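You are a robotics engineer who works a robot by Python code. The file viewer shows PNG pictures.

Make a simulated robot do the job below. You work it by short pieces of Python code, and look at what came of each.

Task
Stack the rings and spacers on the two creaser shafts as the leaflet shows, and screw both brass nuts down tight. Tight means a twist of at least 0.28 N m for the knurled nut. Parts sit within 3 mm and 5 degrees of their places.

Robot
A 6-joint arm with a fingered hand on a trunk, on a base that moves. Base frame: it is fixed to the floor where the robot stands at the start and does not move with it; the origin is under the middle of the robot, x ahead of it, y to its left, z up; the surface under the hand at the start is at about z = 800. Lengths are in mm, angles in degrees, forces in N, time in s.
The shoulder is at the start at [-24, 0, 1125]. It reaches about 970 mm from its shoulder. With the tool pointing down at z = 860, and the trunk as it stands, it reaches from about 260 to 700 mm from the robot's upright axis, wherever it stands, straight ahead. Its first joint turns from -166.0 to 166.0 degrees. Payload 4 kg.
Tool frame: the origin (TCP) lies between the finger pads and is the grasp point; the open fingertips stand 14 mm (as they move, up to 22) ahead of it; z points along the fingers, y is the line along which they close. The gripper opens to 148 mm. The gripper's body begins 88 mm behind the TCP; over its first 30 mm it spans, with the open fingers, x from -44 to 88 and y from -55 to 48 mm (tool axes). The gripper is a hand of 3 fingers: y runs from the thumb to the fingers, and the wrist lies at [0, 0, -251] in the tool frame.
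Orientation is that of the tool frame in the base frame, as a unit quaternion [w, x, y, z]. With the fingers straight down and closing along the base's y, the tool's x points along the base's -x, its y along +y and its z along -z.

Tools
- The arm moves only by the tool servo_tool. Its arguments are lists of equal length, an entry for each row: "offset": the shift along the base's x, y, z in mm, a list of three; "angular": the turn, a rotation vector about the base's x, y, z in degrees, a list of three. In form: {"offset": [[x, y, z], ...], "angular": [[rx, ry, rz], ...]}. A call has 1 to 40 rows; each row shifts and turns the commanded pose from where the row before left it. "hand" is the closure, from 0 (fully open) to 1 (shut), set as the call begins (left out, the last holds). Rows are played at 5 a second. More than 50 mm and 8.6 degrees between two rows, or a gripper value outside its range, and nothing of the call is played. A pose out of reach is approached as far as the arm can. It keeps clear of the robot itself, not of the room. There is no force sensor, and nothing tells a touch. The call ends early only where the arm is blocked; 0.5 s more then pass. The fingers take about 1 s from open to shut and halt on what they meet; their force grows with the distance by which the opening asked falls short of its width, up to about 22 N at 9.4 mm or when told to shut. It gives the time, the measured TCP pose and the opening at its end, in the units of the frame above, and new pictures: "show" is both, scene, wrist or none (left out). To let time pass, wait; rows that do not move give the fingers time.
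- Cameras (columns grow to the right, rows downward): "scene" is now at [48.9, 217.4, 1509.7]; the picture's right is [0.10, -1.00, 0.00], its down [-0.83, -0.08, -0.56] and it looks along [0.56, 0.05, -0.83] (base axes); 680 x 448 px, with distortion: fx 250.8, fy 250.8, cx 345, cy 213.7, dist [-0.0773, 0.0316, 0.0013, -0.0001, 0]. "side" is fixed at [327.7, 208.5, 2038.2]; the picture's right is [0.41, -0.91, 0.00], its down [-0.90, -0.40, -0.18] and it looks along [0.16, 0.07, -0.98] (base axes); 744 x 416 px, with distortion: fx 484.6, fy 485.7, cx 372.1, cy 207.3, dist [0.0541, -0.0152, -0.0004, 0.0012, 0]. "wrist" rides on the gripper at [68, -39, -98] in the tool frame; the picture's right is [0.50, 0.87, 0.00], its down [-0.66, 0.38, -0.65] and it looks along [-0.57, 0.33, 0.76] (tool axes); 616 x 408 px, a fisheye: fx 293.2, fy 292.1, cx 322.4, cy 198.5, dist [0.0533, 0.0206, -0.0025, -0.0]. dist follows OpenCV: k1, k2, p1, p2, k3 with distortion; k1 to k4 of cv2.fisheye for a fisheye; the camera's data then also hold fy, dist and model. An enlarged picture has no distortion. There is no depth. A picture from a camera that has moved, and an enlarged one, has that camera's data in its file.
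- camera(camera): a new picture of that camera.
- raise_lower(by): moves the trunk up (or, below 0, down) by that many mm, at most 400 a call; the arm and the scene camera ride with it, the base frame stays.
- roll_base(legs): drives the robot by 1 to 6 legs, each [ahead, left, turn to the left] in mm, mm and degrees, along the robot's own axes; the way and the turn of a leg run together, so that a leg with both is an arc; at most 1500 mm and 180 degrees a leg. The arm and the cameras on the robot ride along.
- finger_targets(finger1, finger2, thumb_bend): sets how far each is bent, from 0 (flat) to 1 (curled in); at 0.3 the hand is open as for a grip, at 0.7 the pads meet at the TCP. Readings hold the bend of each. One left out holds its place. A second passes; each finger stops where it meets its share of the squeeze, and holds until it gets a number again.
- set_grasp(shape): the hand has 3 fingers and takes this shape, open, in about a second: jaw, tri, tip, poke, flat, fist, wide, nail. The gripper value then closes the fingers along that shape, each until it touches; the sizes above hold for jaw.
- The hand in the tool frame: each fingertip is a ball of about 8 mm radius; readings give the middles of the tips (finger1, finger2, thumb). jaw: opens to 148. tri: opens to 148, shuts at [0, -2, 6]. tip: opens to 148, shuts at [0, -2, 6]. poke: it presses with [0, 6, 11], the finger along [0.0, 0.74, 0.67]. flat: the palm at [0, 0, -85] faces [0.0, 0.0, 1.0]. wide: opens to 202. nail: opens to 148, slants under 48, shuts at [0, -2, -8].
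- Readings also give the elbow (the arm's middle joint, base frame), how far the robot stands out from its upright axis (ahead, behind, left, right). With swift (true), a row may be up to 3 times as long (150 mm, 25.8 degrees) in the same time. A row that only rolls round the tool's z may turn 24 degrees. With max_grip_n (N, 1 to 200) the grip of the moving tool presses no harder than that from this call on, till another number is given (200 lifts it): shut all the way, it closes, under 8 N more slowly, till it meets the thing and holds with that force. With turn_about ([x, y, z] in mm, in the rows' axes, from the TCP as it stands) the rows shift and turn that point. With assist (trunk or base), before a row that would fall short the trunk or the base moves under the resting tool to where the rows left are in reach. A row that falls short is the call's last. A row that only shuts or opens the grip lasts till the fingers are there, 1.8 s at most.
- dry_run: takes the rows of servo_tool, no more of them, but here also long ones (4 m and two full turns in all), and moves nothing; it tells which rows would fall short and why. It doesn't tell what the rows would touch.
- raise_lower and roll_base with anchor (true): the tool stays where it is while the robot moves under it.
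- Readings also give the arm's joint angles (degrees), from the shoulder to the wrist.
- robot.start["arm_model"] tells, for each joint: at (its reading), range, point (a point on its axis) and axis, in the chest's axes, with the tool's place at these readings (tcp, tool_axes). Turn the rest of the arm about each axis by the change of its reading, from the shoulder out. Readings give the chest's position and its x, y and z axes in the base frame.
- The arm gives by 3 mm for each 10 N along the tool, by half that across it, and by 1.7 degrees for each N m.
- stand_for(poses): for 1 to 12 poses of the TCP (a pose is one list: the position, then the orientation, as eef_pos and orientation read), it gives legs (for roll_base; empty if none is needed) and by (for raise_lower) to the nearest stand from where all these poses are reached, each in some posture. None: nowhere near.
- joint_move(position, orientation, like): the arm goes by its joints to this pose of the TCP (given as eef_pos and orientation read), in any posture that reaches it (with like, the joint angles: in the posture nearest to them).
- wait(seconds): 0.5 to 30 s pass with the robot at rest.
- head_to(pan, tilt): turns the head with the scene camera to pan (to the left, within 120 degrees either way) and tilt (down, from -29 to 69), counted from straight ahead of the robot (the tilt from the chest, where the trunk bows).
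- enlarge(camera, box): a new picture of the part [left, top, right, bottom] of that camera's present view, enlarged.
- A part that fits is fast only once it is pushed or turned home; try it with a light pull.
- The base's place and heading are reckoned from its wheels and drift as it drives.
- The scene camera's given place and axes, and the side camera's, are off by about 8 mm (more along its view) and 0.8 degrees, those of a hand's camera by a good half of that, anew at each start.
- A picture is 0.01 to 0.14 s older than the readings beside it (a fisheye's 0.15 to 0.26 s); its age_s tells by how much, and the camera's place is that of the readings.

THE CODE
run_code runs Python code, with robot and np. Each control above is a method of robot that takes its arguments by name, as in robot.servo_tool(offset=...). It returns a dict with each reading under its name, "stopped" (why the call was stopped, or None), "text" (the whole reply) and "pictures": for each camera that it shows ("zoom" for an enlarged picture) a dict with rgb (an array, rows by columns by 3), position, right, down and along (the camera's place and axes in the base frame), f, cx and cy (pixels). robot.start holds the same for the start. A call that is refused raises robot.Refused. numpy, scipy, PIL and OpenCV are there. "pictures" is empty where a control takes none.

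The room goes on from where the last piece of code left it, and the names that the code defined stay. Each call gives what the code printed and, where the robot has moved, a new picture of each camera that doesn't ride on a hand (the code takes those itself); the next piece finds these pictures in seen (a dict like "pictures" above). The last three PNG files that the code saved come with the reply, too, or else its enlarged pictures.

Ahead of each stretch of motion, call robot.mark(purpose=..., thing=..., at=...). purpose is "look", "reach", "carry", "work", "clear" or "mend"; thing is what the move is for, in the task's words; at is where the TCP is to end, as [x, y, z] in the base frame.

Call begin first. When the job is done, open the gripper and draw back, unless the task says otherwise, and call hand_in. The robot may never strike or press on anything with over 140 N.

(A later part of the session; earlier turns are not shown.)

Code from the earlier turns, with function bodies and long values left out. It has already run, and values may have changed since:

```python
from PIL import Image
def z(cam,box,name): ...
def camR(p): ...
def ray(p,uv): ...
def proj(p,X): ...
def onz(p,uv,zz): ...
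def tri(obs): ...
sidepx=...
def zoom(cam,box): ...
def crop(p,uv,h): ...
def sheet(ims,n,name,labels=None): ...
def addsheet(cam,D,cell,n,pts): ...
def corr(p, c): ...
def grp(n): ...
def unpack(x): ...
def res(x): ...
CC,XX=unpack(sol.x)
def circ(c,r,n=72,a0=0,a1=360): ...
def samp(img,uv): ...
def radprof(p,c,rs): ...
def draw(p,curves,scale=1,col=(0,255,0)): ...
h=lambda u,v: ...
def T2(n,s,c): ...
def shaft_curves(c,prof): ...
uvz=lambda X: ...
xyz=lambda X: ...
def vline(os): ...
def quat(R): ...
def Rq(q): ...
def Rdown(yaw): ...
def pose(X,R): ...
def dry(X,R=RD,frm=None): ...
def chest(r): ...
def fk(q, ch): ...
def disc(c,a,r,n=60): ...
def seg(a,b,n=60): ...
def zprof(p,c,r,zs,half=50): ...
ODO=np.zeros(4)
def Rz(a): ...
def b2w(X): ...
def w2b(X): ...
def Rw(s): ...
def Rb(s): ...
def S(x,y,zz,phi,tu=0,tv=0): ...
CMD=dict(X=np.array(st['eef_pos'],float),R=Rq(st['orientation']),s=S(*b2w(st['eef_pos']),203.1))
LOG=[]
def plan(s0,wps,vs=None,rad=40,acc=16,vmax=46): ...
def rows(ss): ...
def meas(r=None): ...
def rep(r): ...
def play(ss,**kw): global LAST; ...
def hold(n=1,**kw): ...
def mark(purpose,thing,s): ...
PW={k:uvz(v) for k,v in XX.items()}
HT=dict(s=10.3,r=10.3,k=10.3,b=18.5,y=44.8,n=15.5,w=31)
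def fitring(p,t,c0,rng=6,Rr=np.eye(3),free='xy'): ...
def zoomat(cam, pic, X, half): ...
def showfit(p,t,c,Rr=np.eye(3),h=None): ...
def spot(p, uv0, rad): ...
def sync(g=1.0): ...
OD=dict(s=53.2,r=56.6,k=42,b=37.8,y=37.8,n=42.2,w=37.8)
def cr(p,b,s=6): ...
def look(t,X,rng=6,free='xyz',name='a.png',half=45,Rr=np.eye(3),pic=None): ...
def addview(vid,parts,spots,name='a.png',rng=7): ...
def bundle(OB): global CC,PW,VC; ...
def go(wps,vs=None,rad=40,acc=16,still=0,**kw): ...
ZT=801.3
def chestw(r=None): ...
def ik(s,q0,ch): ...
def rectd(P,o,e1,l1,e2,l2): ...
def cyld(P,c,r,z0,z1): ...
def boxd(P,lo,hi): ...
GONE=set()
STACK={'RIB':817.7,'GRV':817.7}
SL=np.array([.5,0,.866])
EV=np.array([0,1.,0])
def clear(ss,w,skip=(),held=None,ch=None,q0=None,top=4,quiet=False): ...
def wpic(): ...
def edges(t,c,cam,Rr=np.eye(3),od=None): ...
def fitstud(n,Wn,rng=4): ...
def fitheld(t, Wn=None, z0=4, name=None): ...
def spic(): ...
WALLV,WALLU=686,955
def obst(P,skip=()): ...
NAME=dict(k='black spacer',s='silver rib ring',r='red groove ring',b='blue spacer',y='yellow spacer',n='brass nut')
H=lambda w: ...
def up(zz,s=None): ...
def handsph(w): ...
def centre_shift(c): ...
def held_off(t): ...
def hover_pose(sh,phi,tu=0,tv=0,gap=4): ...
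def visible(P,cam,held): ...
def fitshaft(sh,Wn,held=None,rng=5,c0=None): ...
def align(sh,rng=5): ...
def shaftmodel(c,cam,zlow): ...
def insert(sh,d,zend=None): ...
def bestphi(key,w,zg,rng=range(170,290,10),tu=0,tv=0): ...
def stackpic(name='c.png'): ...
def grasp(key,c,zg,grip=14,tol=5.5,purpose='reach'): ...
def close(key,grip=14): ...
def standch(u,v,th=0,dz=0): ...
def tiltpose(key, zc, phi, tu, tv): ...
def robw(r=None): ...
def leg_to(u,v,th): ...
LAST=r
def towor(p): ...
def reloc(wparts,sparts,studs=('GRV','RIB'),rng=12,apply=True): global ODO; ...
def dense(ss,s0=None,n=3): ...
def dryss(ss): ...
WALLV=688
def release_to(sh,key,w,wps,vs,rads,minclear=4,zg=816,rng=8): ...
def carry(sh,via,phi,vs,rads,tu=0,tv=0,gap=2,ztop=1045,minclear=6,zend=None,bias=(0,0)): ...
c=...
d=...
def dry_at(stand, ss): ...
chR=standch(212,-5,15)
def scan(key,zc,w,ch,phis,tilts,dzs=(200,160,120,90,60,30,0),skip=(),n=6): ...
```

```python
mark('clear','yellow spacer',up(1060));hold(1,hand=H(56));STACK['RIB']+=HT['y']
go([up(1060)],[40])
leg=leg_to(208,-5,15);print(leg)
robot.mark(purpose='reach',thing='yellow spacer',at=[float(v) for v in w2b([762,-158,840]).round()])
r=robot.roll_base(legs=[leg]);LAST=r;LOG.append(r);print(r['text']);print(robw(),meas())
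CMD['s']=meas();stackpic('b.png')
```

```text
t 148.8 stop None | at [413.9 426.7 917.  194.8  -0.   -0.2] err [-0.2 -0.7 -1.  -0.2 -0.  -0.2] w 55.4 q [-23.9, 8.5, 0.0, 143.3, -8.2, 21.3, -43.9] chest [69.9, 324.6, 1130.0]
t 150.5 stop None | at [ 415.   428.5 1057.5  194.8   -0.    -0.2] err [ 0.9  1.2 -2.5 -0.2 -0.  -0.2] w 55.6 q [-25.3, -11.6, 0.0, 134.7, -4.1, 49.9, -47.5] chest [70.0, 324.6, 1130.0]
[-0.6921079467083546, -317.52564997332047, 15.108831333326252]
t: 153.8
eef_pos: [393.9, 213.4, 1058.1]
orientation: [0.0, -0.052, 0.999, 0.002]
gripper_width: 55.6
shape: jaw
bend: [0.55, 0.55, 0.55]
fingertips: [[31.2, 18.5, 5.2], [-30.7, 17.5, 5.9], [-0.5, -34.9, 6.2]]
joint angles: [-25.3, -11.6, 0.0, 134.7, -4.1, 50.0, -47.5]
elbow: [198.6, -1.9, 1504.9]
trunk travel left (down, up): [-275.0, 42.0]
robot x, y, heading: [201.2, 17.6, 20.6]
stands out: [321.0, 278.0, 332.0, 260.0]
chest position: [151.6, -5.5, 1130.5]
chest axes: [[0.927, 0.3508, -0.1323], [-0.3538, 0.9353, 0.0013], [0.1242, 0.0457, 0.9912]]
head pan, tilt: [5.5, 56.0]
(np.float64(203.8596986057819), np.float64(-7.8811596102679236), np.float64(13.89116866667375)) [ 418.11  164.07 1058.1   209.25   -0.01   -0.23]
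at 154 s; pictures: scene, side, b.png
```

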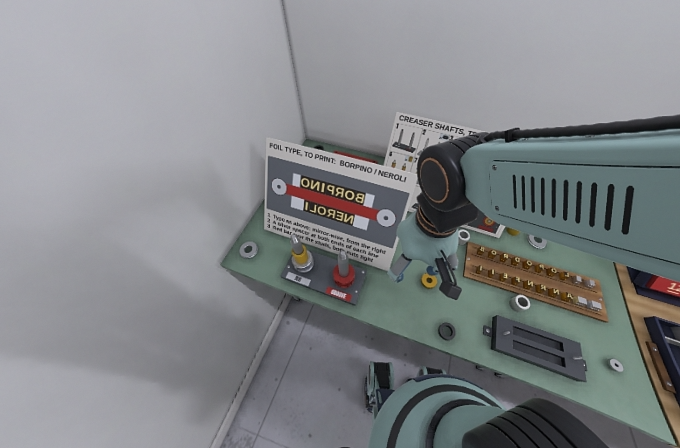

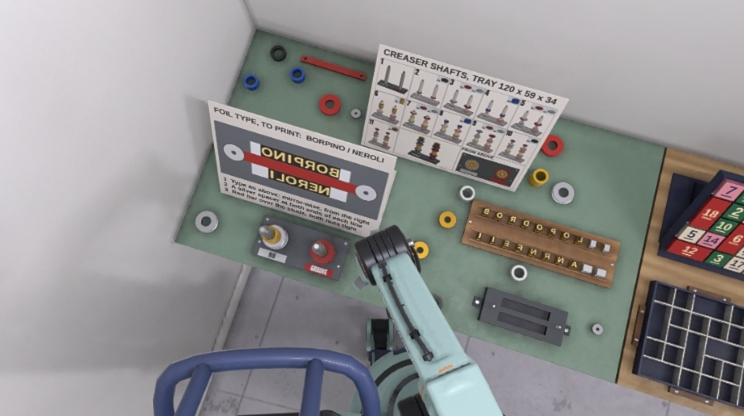

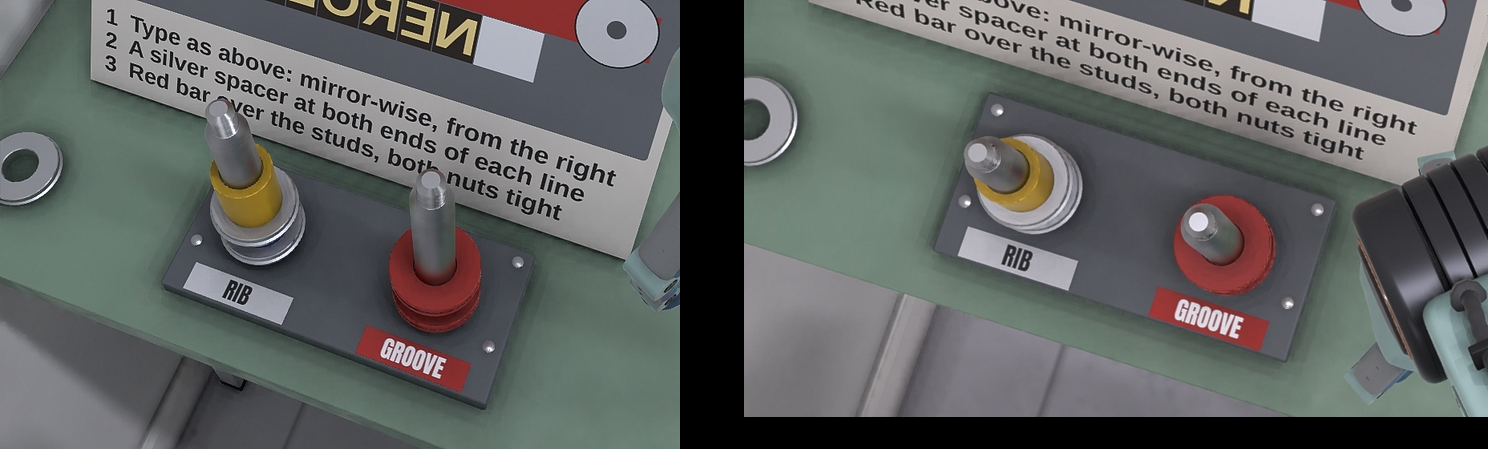

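```python
reloc(['n2','k3','w1'],['s1','k3','w2','s4'],studs=('GRV',))
Wn=wpic();Cn=spic();Sn=corr(towor(robot.camera(camera='side')['pictures']['side']),CC['side'])
ed=[seg(np.array([717,-115,ZT]),np.array([870,-115,1066]),200),seg(np.array([870,-115,1066]),np.array([870,300,1066]),200),seg(np.array([717,-115,ZT]),np.array([717,300,ZT]),200)]+[circ(PW[n],OD[n[0]]/2) for n in('y2','r4','s4')]
Image.fromarray(draw(Wn,ed,2)).save('b.png')
Image.fromarray(draw(corr(zoomat('side',Sn,[800,-130,900],150),CC['side']),ed,1.6)).save('c.png')
```

```text
w GRV [4.5 0.8 0. ] 0.48
w n2 [ 4.4 -1.1  0. ] 2.01
w k3 [ 4.8 -0.7  0. ] 1.02
w w1 [-11.6 -11.5   0. ] 0.35
s s1 [3.8 2.6 0. ] 2.06
s k3 [2.3 2.8 0. ] 1.57
s w2 [2.2 2.2 0. ] 2.3
s s4 [1.9 1.9 0. ] 1.33
fix [-3.08 -2.19  0.23] res [  0.2   0.5   1.   -1.2   1.7  -1.3 -14.6 -11.1  -1.1   1.2  -0.5   1.3  -0.1   1.2  -0.2   1.7]
ODO [-1.09 -4.03  0.    0.52] robot [200.8  -9.2  14.1] hand [ 414.4  163.6 1058.1  209.5   -0.    -0.2] shoulder [ 177.74  -19.29 1126.53]
at 154 s; pictures: a.png, b.png, c.png
```

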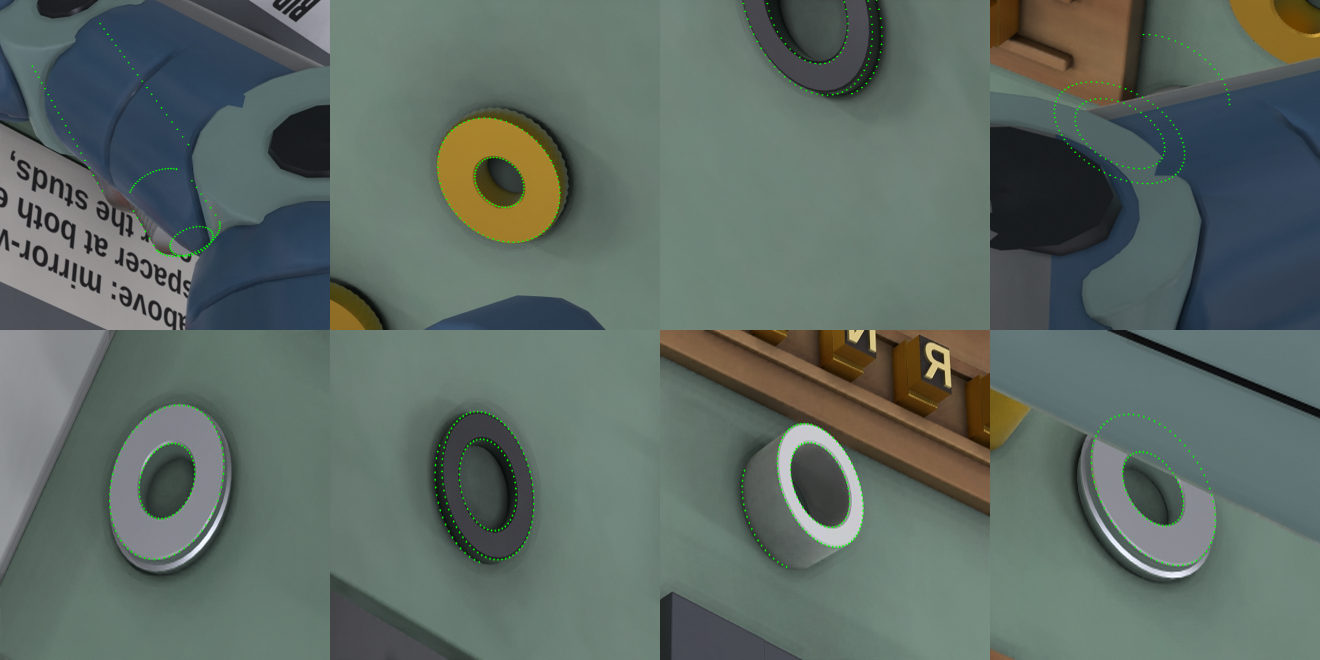

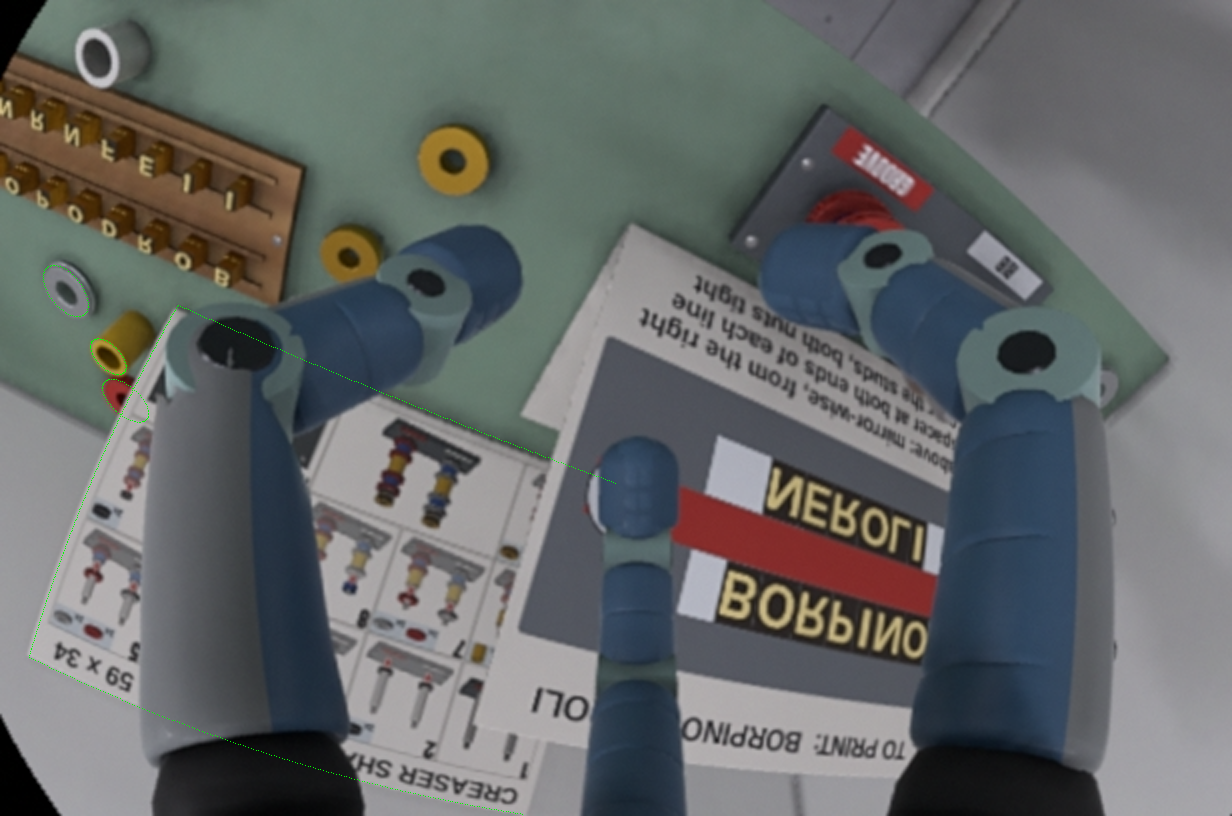

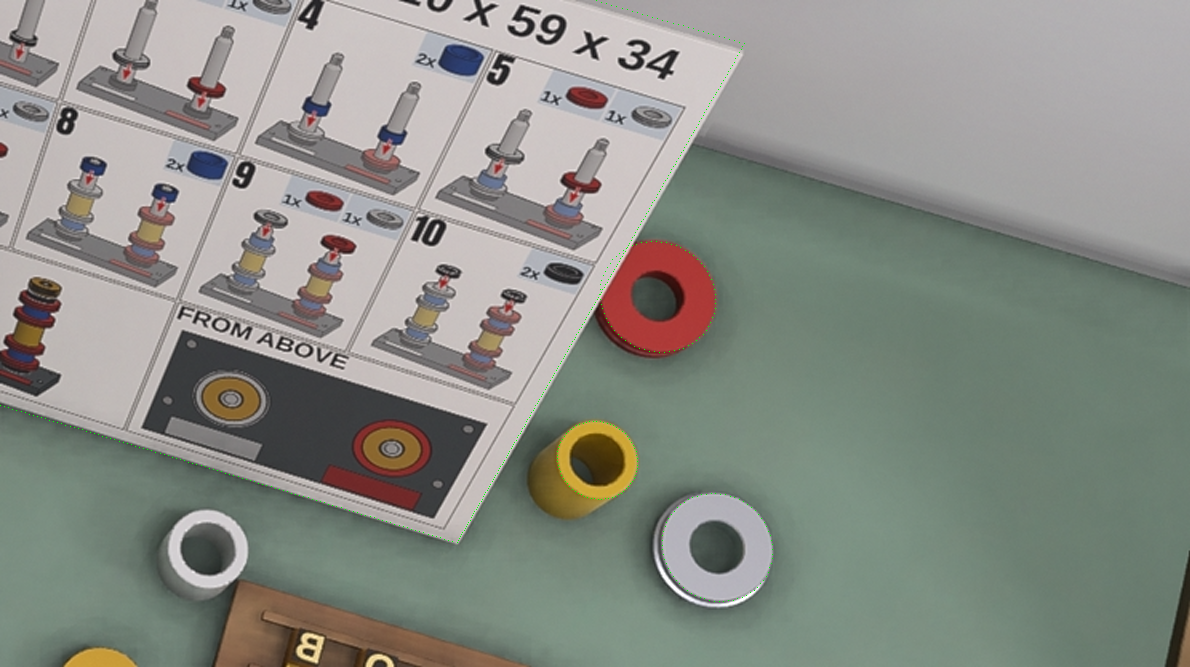

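```python
def obst(P,skip=()):
    D={'foil':rectd(P,np.array([486,192,ZT]),SL,306,EV,426)-2,'foilbase':boxd(P,(488,192,ZT-5),(680,619,ZT+3)),'leaf':rectd(P,np.array([717,-117,ZT]),SL,306,EV,426)-2,'leafbase':boxd(P,(717,-117,ZT-5),(915,309,ZT+3)),
       'wallL':WALLV-P[:,1],'wallB':WALLU-P[:,0],'plate':boxd(P,(362,250,ZT-5),(465,488,818)),'wood':boxd(P,(548,-402,ZT-5),(666,-18,838)),'chase':boxd(P,(373,-335,ZT-5),(460,-108,830)),'ear':boxd(P,(402,-110,ZT-5),(430,-84,810)),'bar':boxd(P,(892,347,ZT-5),(916,541,810)),'nut':cyld(P,(797,348),14,ZT,816)}
    for n in('RIB','GRV'): D[n]=np.minimum(cyld(P,PW[n],12.5,ZT,PW[n][2]),cyld(P,PW[n],28.5,ZT,STACK[n]))
    for n in sidepx:
        if n not in GONE: D[n]=cyld(P,PW[n],(OD[n[0]]+(3 if n[0]=='s' else 0))/2,ZT-5,PW[n][2])
    return {k:v for k,v in D.items() if k not in skip}
for phi in(195,200,205,210):
  for tl in[(0,0),(0,-3),(-2,-4)]:
    s=tiltpose('y2',832,phi,*tl);print(phi,tl,end=' ');clear([up(s[2]+dz,s) for dz in(35,15,0)],52,skip=['y2'],top=2)
tgG=tiltpose('y2',832,203,0,-3);tg=up(876,tgG)-S(0,8,0,0)
wps=[S(735,-190,1010,203,0,-2),S(758,-180,915,203,0,-3),tg]
ssy=plan(CMD['s'],wps,[46,40,22],[90,30,0]);clear(dense(ssy),56);print(dryss(ssy))
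```

```text
195 (0, 0) clear [('leaf', (2.0, 'f30')), ('s4', (16.0, 'tip270'))] ikerr 0.2 qend [ 28.  49.   0.  79.   5.  45. -92.] elbow range 79.0 80.0
195 (0, -3) clear [('leaf', (3.0, 'f30')), ('s4', (14.0, 'tip270'))] ikerr 0.2 qend [ 29.  49.   0.  78.   9.  46. -96.] elbow range 78.0 79.0
195 (-2, -4) clear [('leaf', (3.0, 'f30')), ('s4', (14.0, 'tip270'))] ikerr 0.2 qend [ 30.  49.   0.  81.  12.  44. -98.] elbow range 81.0 81.0
200 (0, 0) clear [('leaf', (2.0, 'body')), ('s4', (16.0, 'tip270'))] ikerr 0.2 qend [ 28.  49.   0.  79.   5.  45. -97.] elbow range 79.0 80.0
200 (0, -3) clear [('leaf', (6.0, 'f30')), ('s4', (14.0, 'tip270'))] ikerr 0.2 qend [  29.   49.    0.   78.    9.   47. -101.] elbow range 78.0 79.0
200 (-2, -4) clear [('leaf', (6.0, 'f30')), ('s4', (14.0, 'tip270'))] ikerr 0.2 qend [  30.   49.    0.   81.   12.   44. -103.] elbow range 81.0 81.0
205 (0, 0) clear [('leaf', (2.0, 'body')), ('s4', (16.0, 'tip270'))] ikerr 0.2 qend [  28.   49.    0.   79.    5.   45. -102.] elbow range 79.0 80.0
205 (0, -3) clear [('leaf', (7.0, 'body')), ('s4', (15.0, 'tip270'))] ikerr 0.2 qend [  29.   49.    0.   78.    9.   47. -106.] elbow range 78.0 79.0
205 (-2, -4) clear [('leaf', (10.0, 'f30')), ('s4', (14.0, 'tip270'))] ikerr 0.2 qend [  29.   49.    0.   81.   12.   44. -108.] elbow range 81.0 81.0
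210 (0, 0) clear [('leaf', (2.0, 'body')), ('s4', (16.0, 'tip270'))] ikerr 0.2 qend [  28.   49.    0.   79.    5.   45. -107.] elbow range 79.0 80.0
210 (0, -3) clear [('leaf', (7.0, 'body')), ('s4', (15.0, 'tip270'))] ikerr 0.2 qend [  29.   49.    0.   78.    9.   47. -111.] elbow range 78.0 79.0
210 (-2, -4) clear [('leaf', (8.0, 'f150')), ('s4', (15.0, 'tip270'))] ikerr 0.2 qend [  29.   49.    0.   81.   12.   44. -113.] elbow range 81.0 81.0
clear [('y2', (18.0, 'tip30')), ('leaf', (21.0, 'f150')), ('s4', (48.0, 'tip270')), ('leafbase', (64.0, 'tip30'))] ikerr 0.3 qend [  30.   46.    0.   78.    9.   50. -104.] elbow range 78.0 134.0
every row is in reach
at 154 s; pictures: scene, side
```

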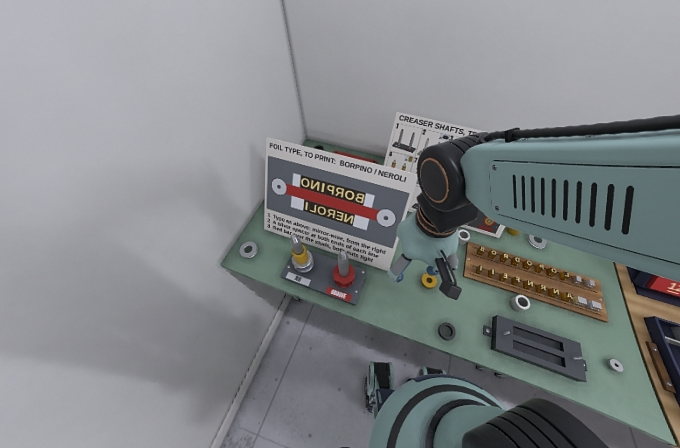

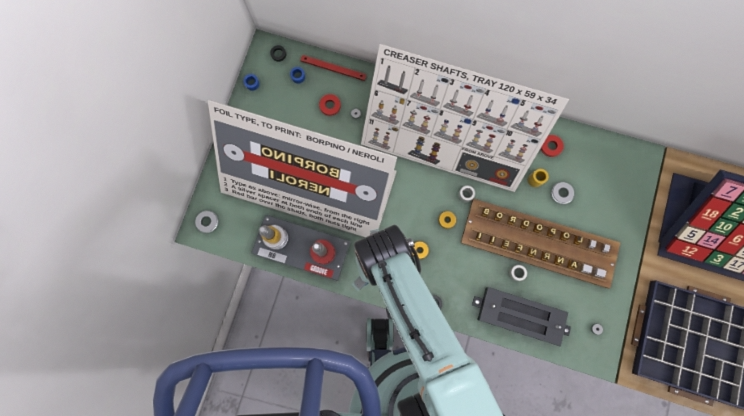

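```python
tgG=tiltpose('y2',832,206,-2,-4);tg=up(876,tgG)-S(0,7,0,0)
wps=[S(735,-190,1010,206,-1,-3),S(758,-180,915,206,-2,-4),tg]
ssy=plan(CMD['s'],wps,[46,40,22],[90,30,0]);o,e,q=clear(dense(ssy),56);assert o[0][1][0]>12
mark('reach','yellow spacer',tgG);r=play(list(ssy)+[ssy[-1]]*2,hand=H(52))
c,sc=look('y',PW['y2'],8,free='xyz')
Wn=wpic();Image.fromarray(draw(Wn,ed,2)).save('b.png')
for n in['r4','s4']:
    pc=corr(zoomat('wrist',Wn,PW[n],42),CC['wrist']);c_,sc_=fitring(pc,n[0],PW[n],6);print(n,(c_-PW[n]).round(1),round(sc_,2))
```

```text
clear [('leaf', (17.0, 'f150')), ('y2', (18.0, 'tip30')), ('s4', (47.0, 'tip270')), ('leafbase', (64.0, 'tip30'))] ikerr 0.3 qend [  30.   45.    0.   80.   11.   48. -109.] elbow range 80.0 134.0
t 157.9 stop None | at [ 760.2 -165.3  877.9  206.    -1.7   -4. ] err [-2.9  1.1  1.9  0.   0.3  0. ] w 50.7 q [30.6, 44.7, 0.0, 80.7, 11.1, 47.8, -109.5] chest [150.8, -2.3, 1130.3]
fit y [ 762.7 -155.4  847.2] score 1.93 rel TCP [  2.5   9.9 -30.7]
r4 [1.5 3.4 0. ] 1.82
s4 [0.9 3.1 0. ] 2.08
at 158 s; pictures: scene, side, a.png, b.png
```

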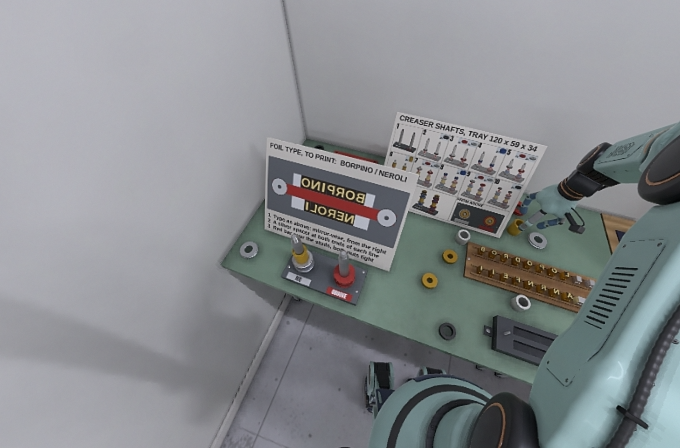

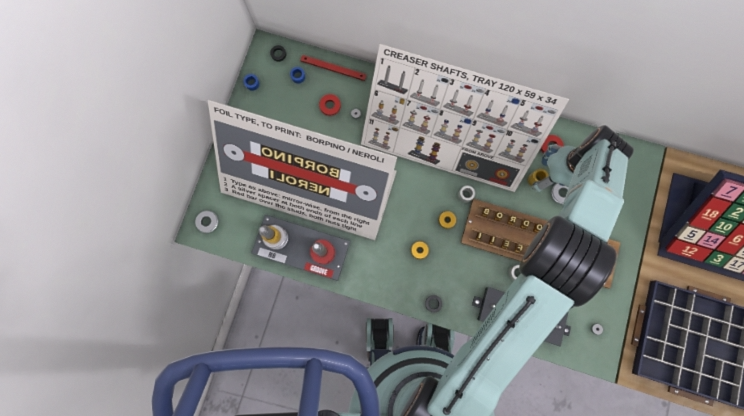

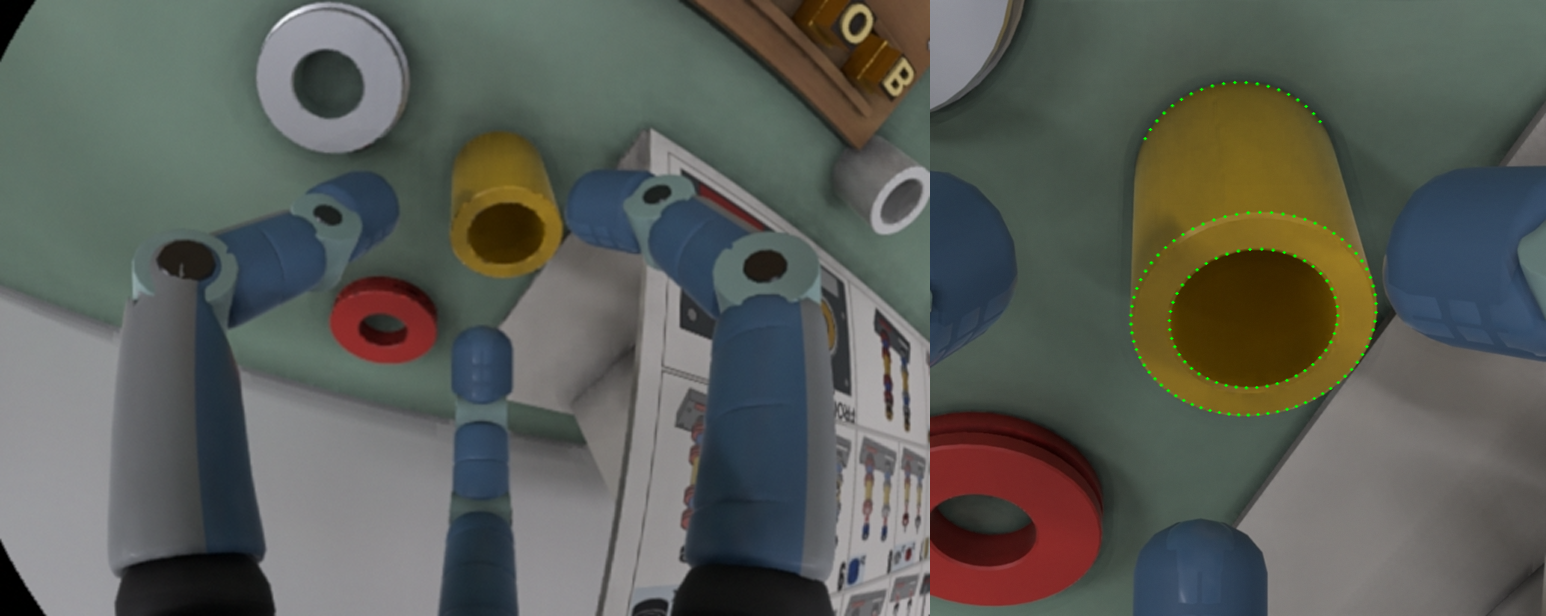

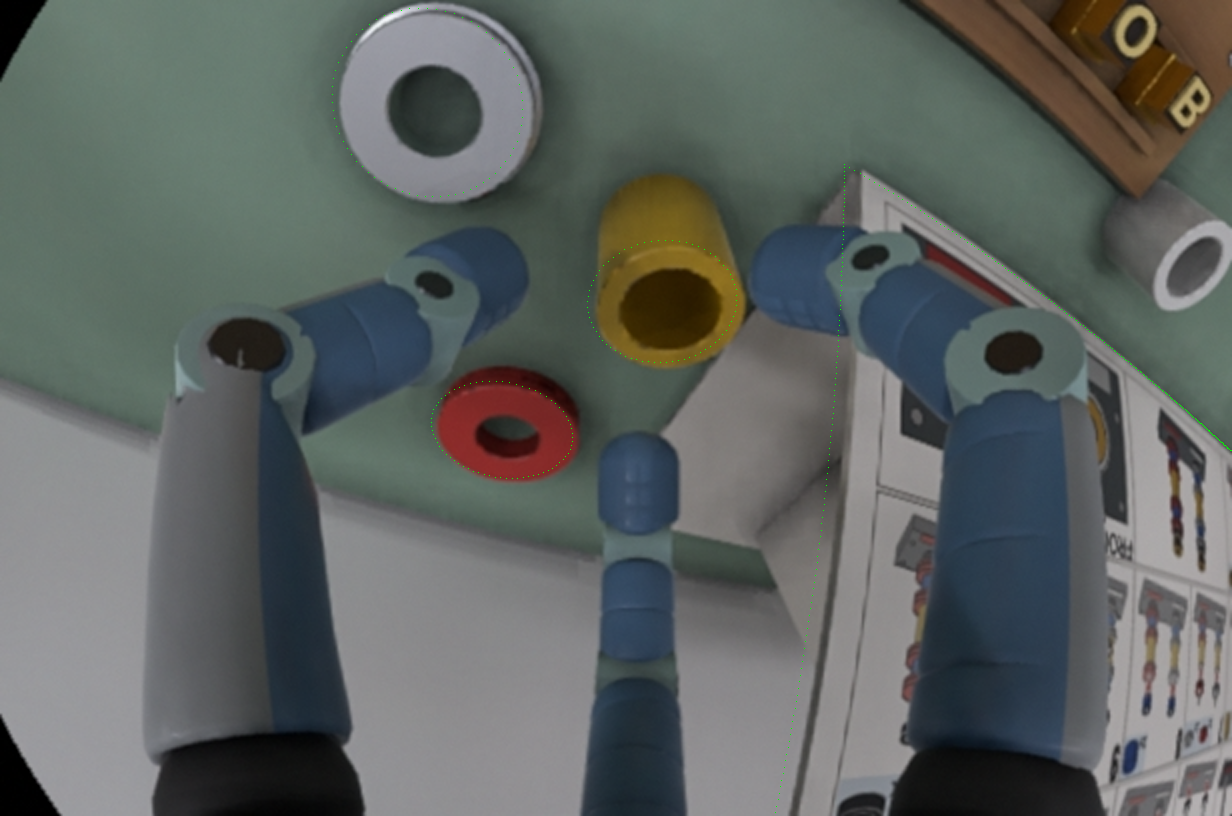

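```python
ODO[:2]-=[1.0,3.0];CMD['s'][:2]-=[1.0,3.0];c=c-[1,3,0]
def grasp(key,c,zg,grip=14,tol=5.5,purpose='reach'):
    t=key[0];d=centre_shift(c);s=CMD['s'].copy();e=meas()-s;s[:2]+=d;s[2]=zg-np.clip(e[2],-1,1)*.6
    mark(purpose,NAME[t],s)
    go([up(max(s[2]+13,PW[key][2]+19),s),s],[12,7 if t!='y' else 10],rad=5,acc=8)
    c2,sc=look(t,np.r_[c[:2],PW[key][2]-1],6,free='xyz');d=centre_shift(c2);print('off',d)
    if sc<0.9 or np.linalg.norm(d)>tol: print('NOT CLOSING');return False
    return close(key,grip)
grasp('y2',c-[0,1,0],837.5)
```

```text
t 159.3 stop None | at [ 763.6 -160.8  836.9  206.    -1.7   -4. ] err [-1.9  0.2 -0.   0.   0.3  0. ] w 50.7 q [29.5, 48.8, 0.0, 80.1, 11.6, 44.4, -109.3] chest [150.9, -2.4, 1130.3]
fit y [ 763.3 -157.3  843.1] score 1.94 rel TCP [-0.3  3.5  6.2]
off [0.74 2.91]
t 160.8 stop None | at [ 763.5 -160.8  836.8  206.    -1.7   -4. ] err [-2.   0.2 -0.1  0.   0.3  0. ] w 30.8 q [29.5, 48.8, 0.0, 80.1, 11.6, 44.3, -109.3] chest [150.9, -2.3, 1130.3]
[[21.4, 12.2, 6.1], [-21.4, 12.9, 7.0], [0.6, -20.2, 5.7]]
held y rel TCP (world axes) [-0.3  2.3  9.8] tool axes [ 0.2  2.9 -9.6] lean u,v [-0.5 -0.4] score 1.99
at 161 s; pictures: scene, side, a.png, b.png
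```

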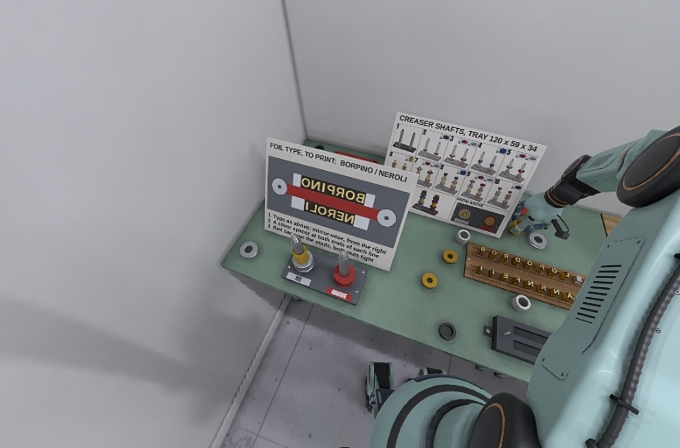

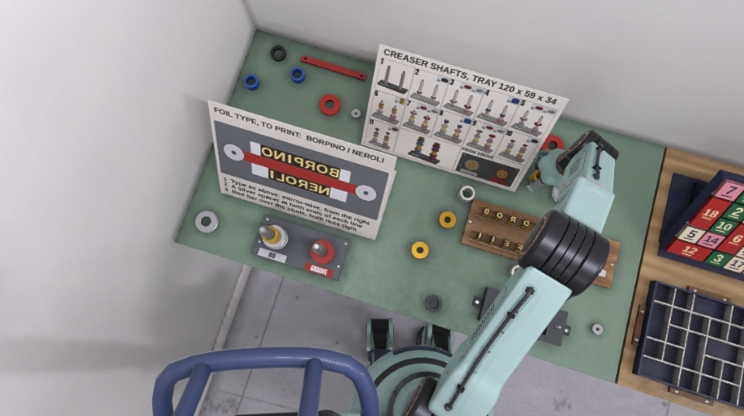

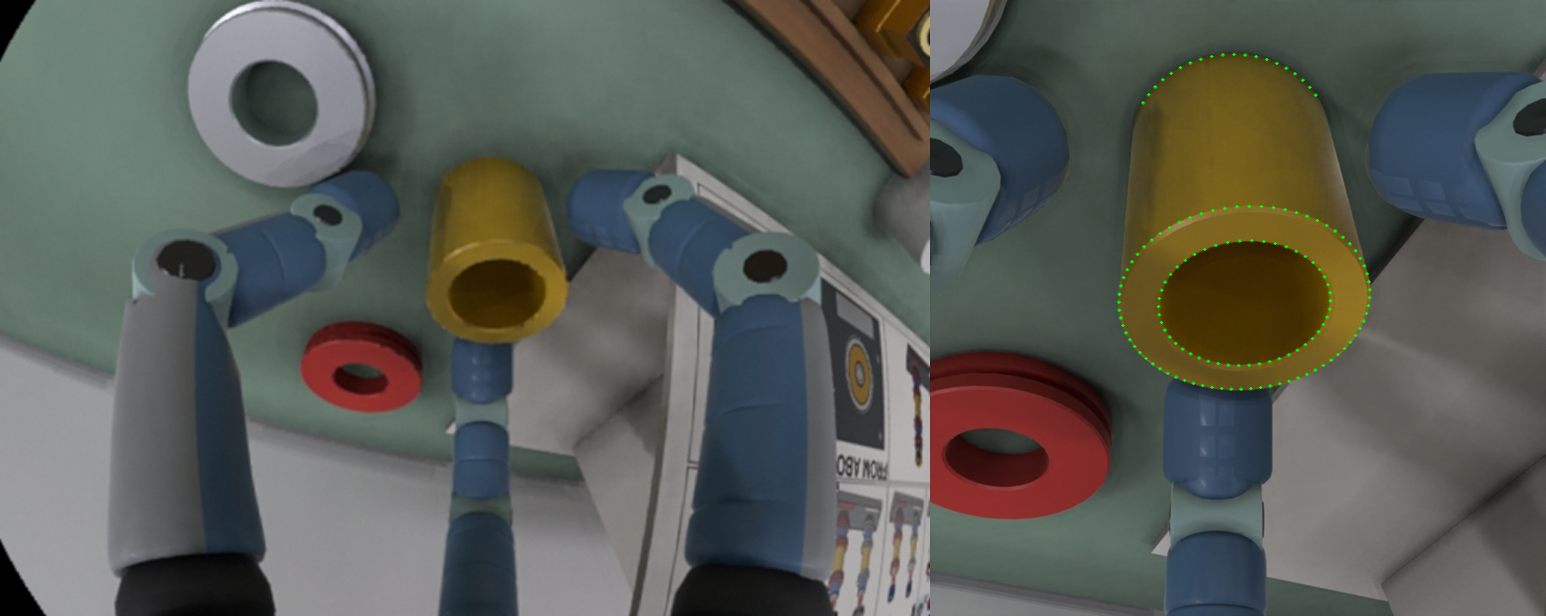

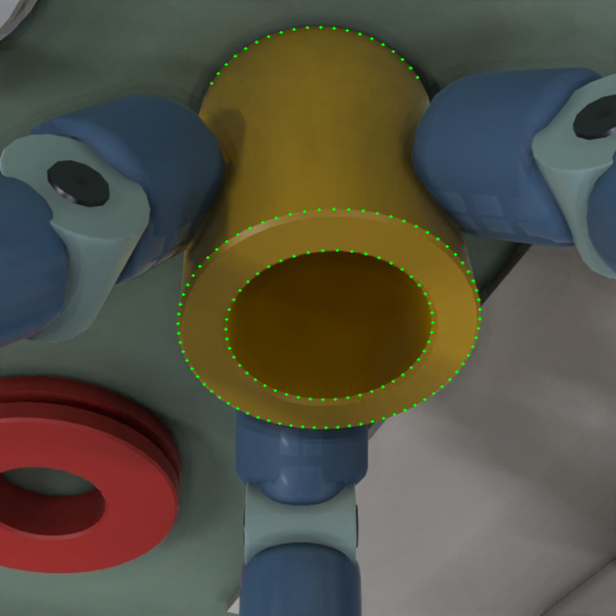

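```python
s=CMD['s']
via=[s+S(-3,-7,35,0),S(700,-170,960,206,-2,-4),S(450,170,1085,206,-2,-4)]
d,ok=carry('GRV',via,206,[12,40,46],[15,60,70],tu=-2,tv=-4,gap=10,ztop=1080,bias=(1,-1))
```

```text
clear [('leaf', (14.0, 'f150')), ('s4', (27.0, 'tip270')), ('leafbase', (43.0, 'tip30')), ('r4', (52.0, 'tip150'))] ikerr 0.3 qend [-40.  -0.   0. 121.  -5.  49. -29.] elbow range 80.0 130.0
clear [('RIB', (73.0, 'f30')), ('foil', (81.0, 'f150')), ('plate', (84.0, 'tip270')), ('foilbase', (111.0, 'tip150'))] ikerr 0.0 qend [-39.  18.   0. 128. -10.  24. -24.] elbow range 122.0 128.0
t 165.9 stop None | at [ 415.1  301.9 1037.2  206.    -1.7   -4. ] err [-2.  -0.9 -0.8  0.   0.3  0. ] w 30.4 q [-40.9, 3.6, 0.0, 122.2, -6.1, 44.2, -27.1] chest [150.9, -2.4, 1130.3]
held y rel TCP (world axes) [-0.1  4.   9.2] tool axes [ 0.1  4.6 -8.9] lean u,v [-0.4 -0.1] score 2.08
stud [411.6 304.8 993. ] 0.88 stud-ring [ -3.6  -1.1 -31. ]
ok True
at 166 s; pictures: scene, side, a.png
```

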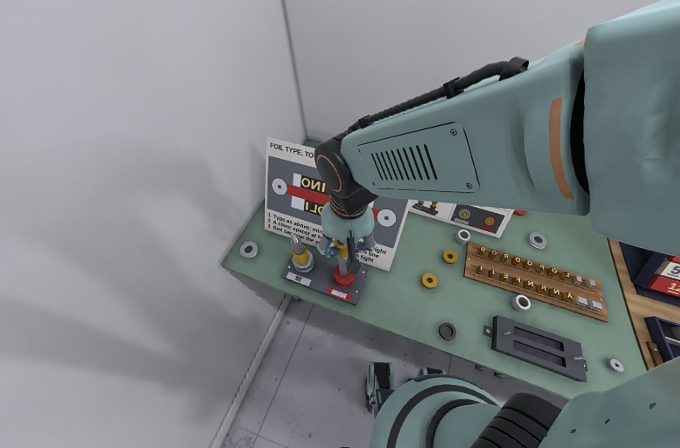

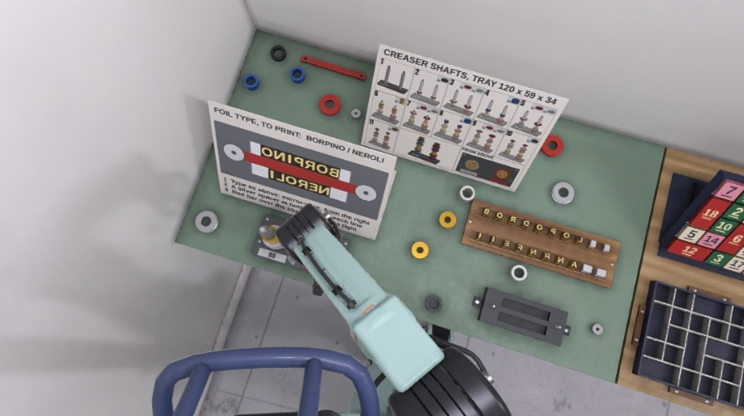

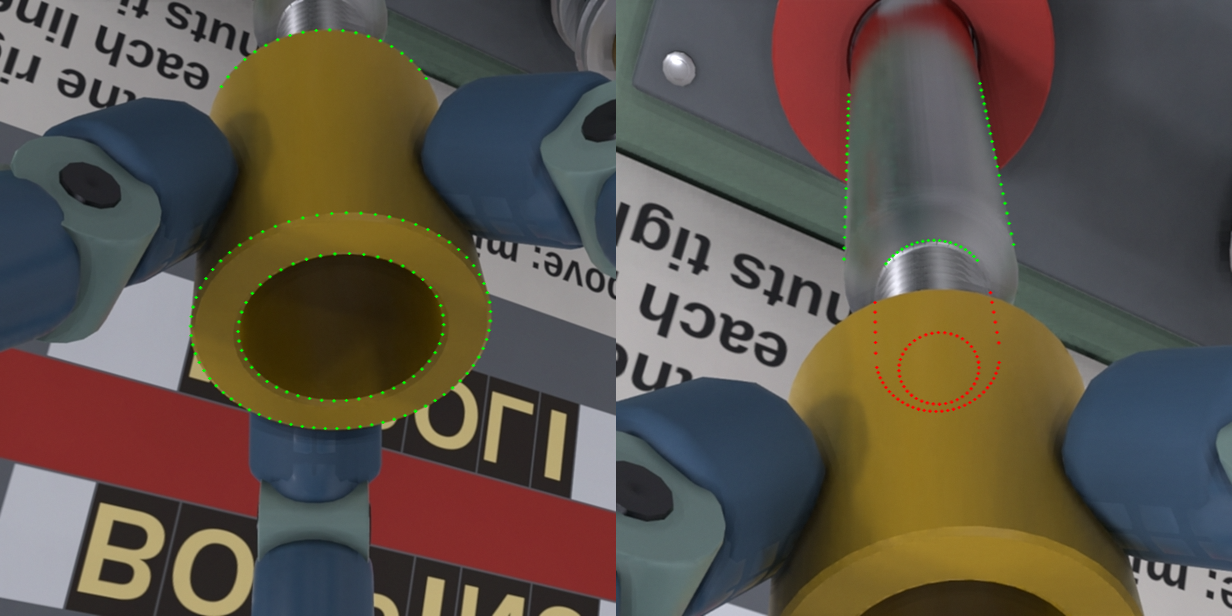

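```python
insert('GRV',d,zend=920)
for phi,tl in[(215,(0,0)),(215,(0,-2)),(215,(-1,-2)),(220,(-1,-2))]:
    s=tiltpose('r4',810,phi,*tl);print(phi,tl,end=' ');clear([up(s[2]+dz,s) for dz in(35,15,0)],74,skip=['r4'],top=3);print(dryss(np.array([up(1080),S(700,-190,1000,phi),up(900,s),s])))
```

```text
t 168.5 stop None | at [412.  300.5 919.8 206.   -1.7  -4. ] err [-1.6 -1.1 -0.2  0.   0.3  0. ] w 30.4 q [-39.8, 17.0, 0.0, 128.6, -9.7, 24.6, -23.7] chest [150.9, -2.3, 1130.3]
[[21.8, 13.5, 5.2], [-21.5, 13.4, 6.0], [0.6, -20.2, 5.7]]
215 (0, 0) clear [('leaf', (5.0, 'wrist')), ('leafbase', (23.0, 'f150')), ('wallB', (23.0, 'f150'))] ikerr 0.3 qend [  27.   71.    0.   36.    4.   66. -109.] elbow range 36.0 38.0
every row is in reach
215 (0, -2) clear [('leaf', (14.0, 'wrist')), ('wallB', (23.0, 'f150')), ('leafbase', (24.0, 'f150'))] ikerr 0.3 qend [  28.   71.    0.   35.    6.   68. -111.] elbow range 35.0 36.0
every row is in reach
215 (-1, -2) clear [('leaf', (14.0, 'wrist')), ('wallB', (23.0, 'f150')), ('leafbase', (24.0, 'f150'))] ikerr 0.3 qend [  28.   70.    0.   38.    6.   65. -111.] elbow range 38.0 39.0
every row is in reach
220 (-1, -2) clear [('leaf', (14.0, 'wrist')), ('leafbase', (21.0, 'f150')), ('wallB', (27.0, 'f150'))] ikerr 0.3 qend [  28.   70.    0.   38.    6.   65. -116.] elbow range 38.0 39.0
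every row is in reach
at 169 s; pictures: scene, side, b.png
```

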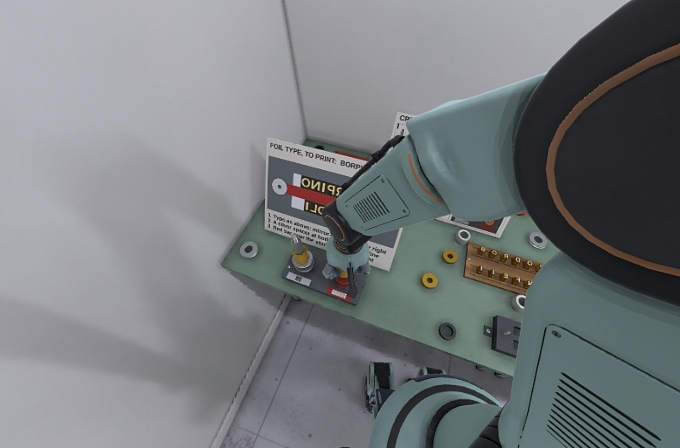

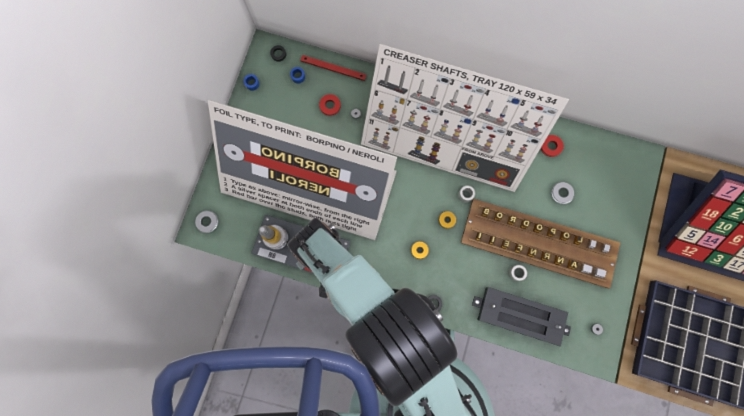

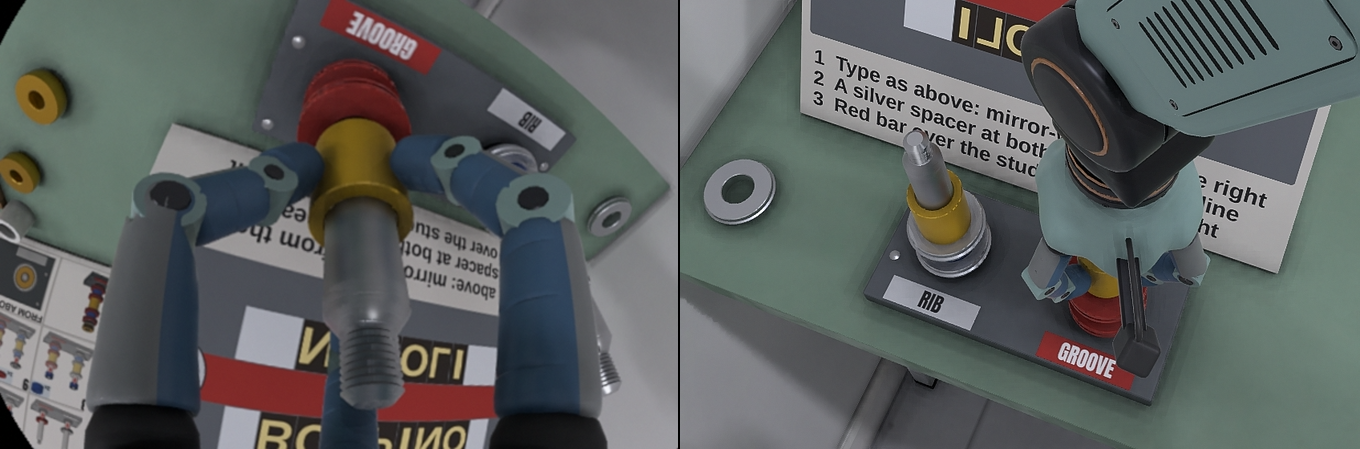

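```python
tgG=tiltpose('r4',810,215,0,-2);tg=up(846,tgG)-S(0,4,0,0)
c,sc=release_to('GRV','r4',76,[up(1050),S(480,100,1045,210,-1,-3),S(770,-200,965,215,0,-2),S(855,-195,885,215,0,-2),tg],[36,46,46,40,22],[30,70,70,30,0],minclear=11)
Wn=wpic();Image.fromarray(draw(Wn,ed,2)).save('b.png')
```

```text
clear [('leaf', (18.0, 'f150')), ('GRV', (18.0, 'tip30')), ('wallB', (23.0, 'f150')), ('r4', (23.0, 'tip30'))] ikerr 0.3 qend [  28.   69.    0.   35.    6.   70. -111.] elbow range 35.0 132.0
t 169.7 stop None | at [411.9 300.4 920.3 206.   -1.7  -4. ] err [-1.6 -1.2  0.3  0.   0.3  0. ] w 76.0 q [-39.8, 16.9, 0.0, 128.6, -9.7, 24.6, -23.7] chest [150.9, -2.3, 1130.3]
t 175.5 stop None | at [ 861.9 -182.9  843.8  215.1    0.3   -2. ] err [-2.4 -2.3 -2.2  0.1  0.3  0. ] w 76.6 q [28.3, 68.3, 0.0, 36.3, 5.9, 69.5, -111.2] chest [150.9, -2.3, 1130.3]
fit r [ 862.5 -174.3  812.6] score 1.91 rel TCP [  0.6   8.6 -31.2]
at 176 s; pictures: scene, side, a.png, c.png, b.png
```

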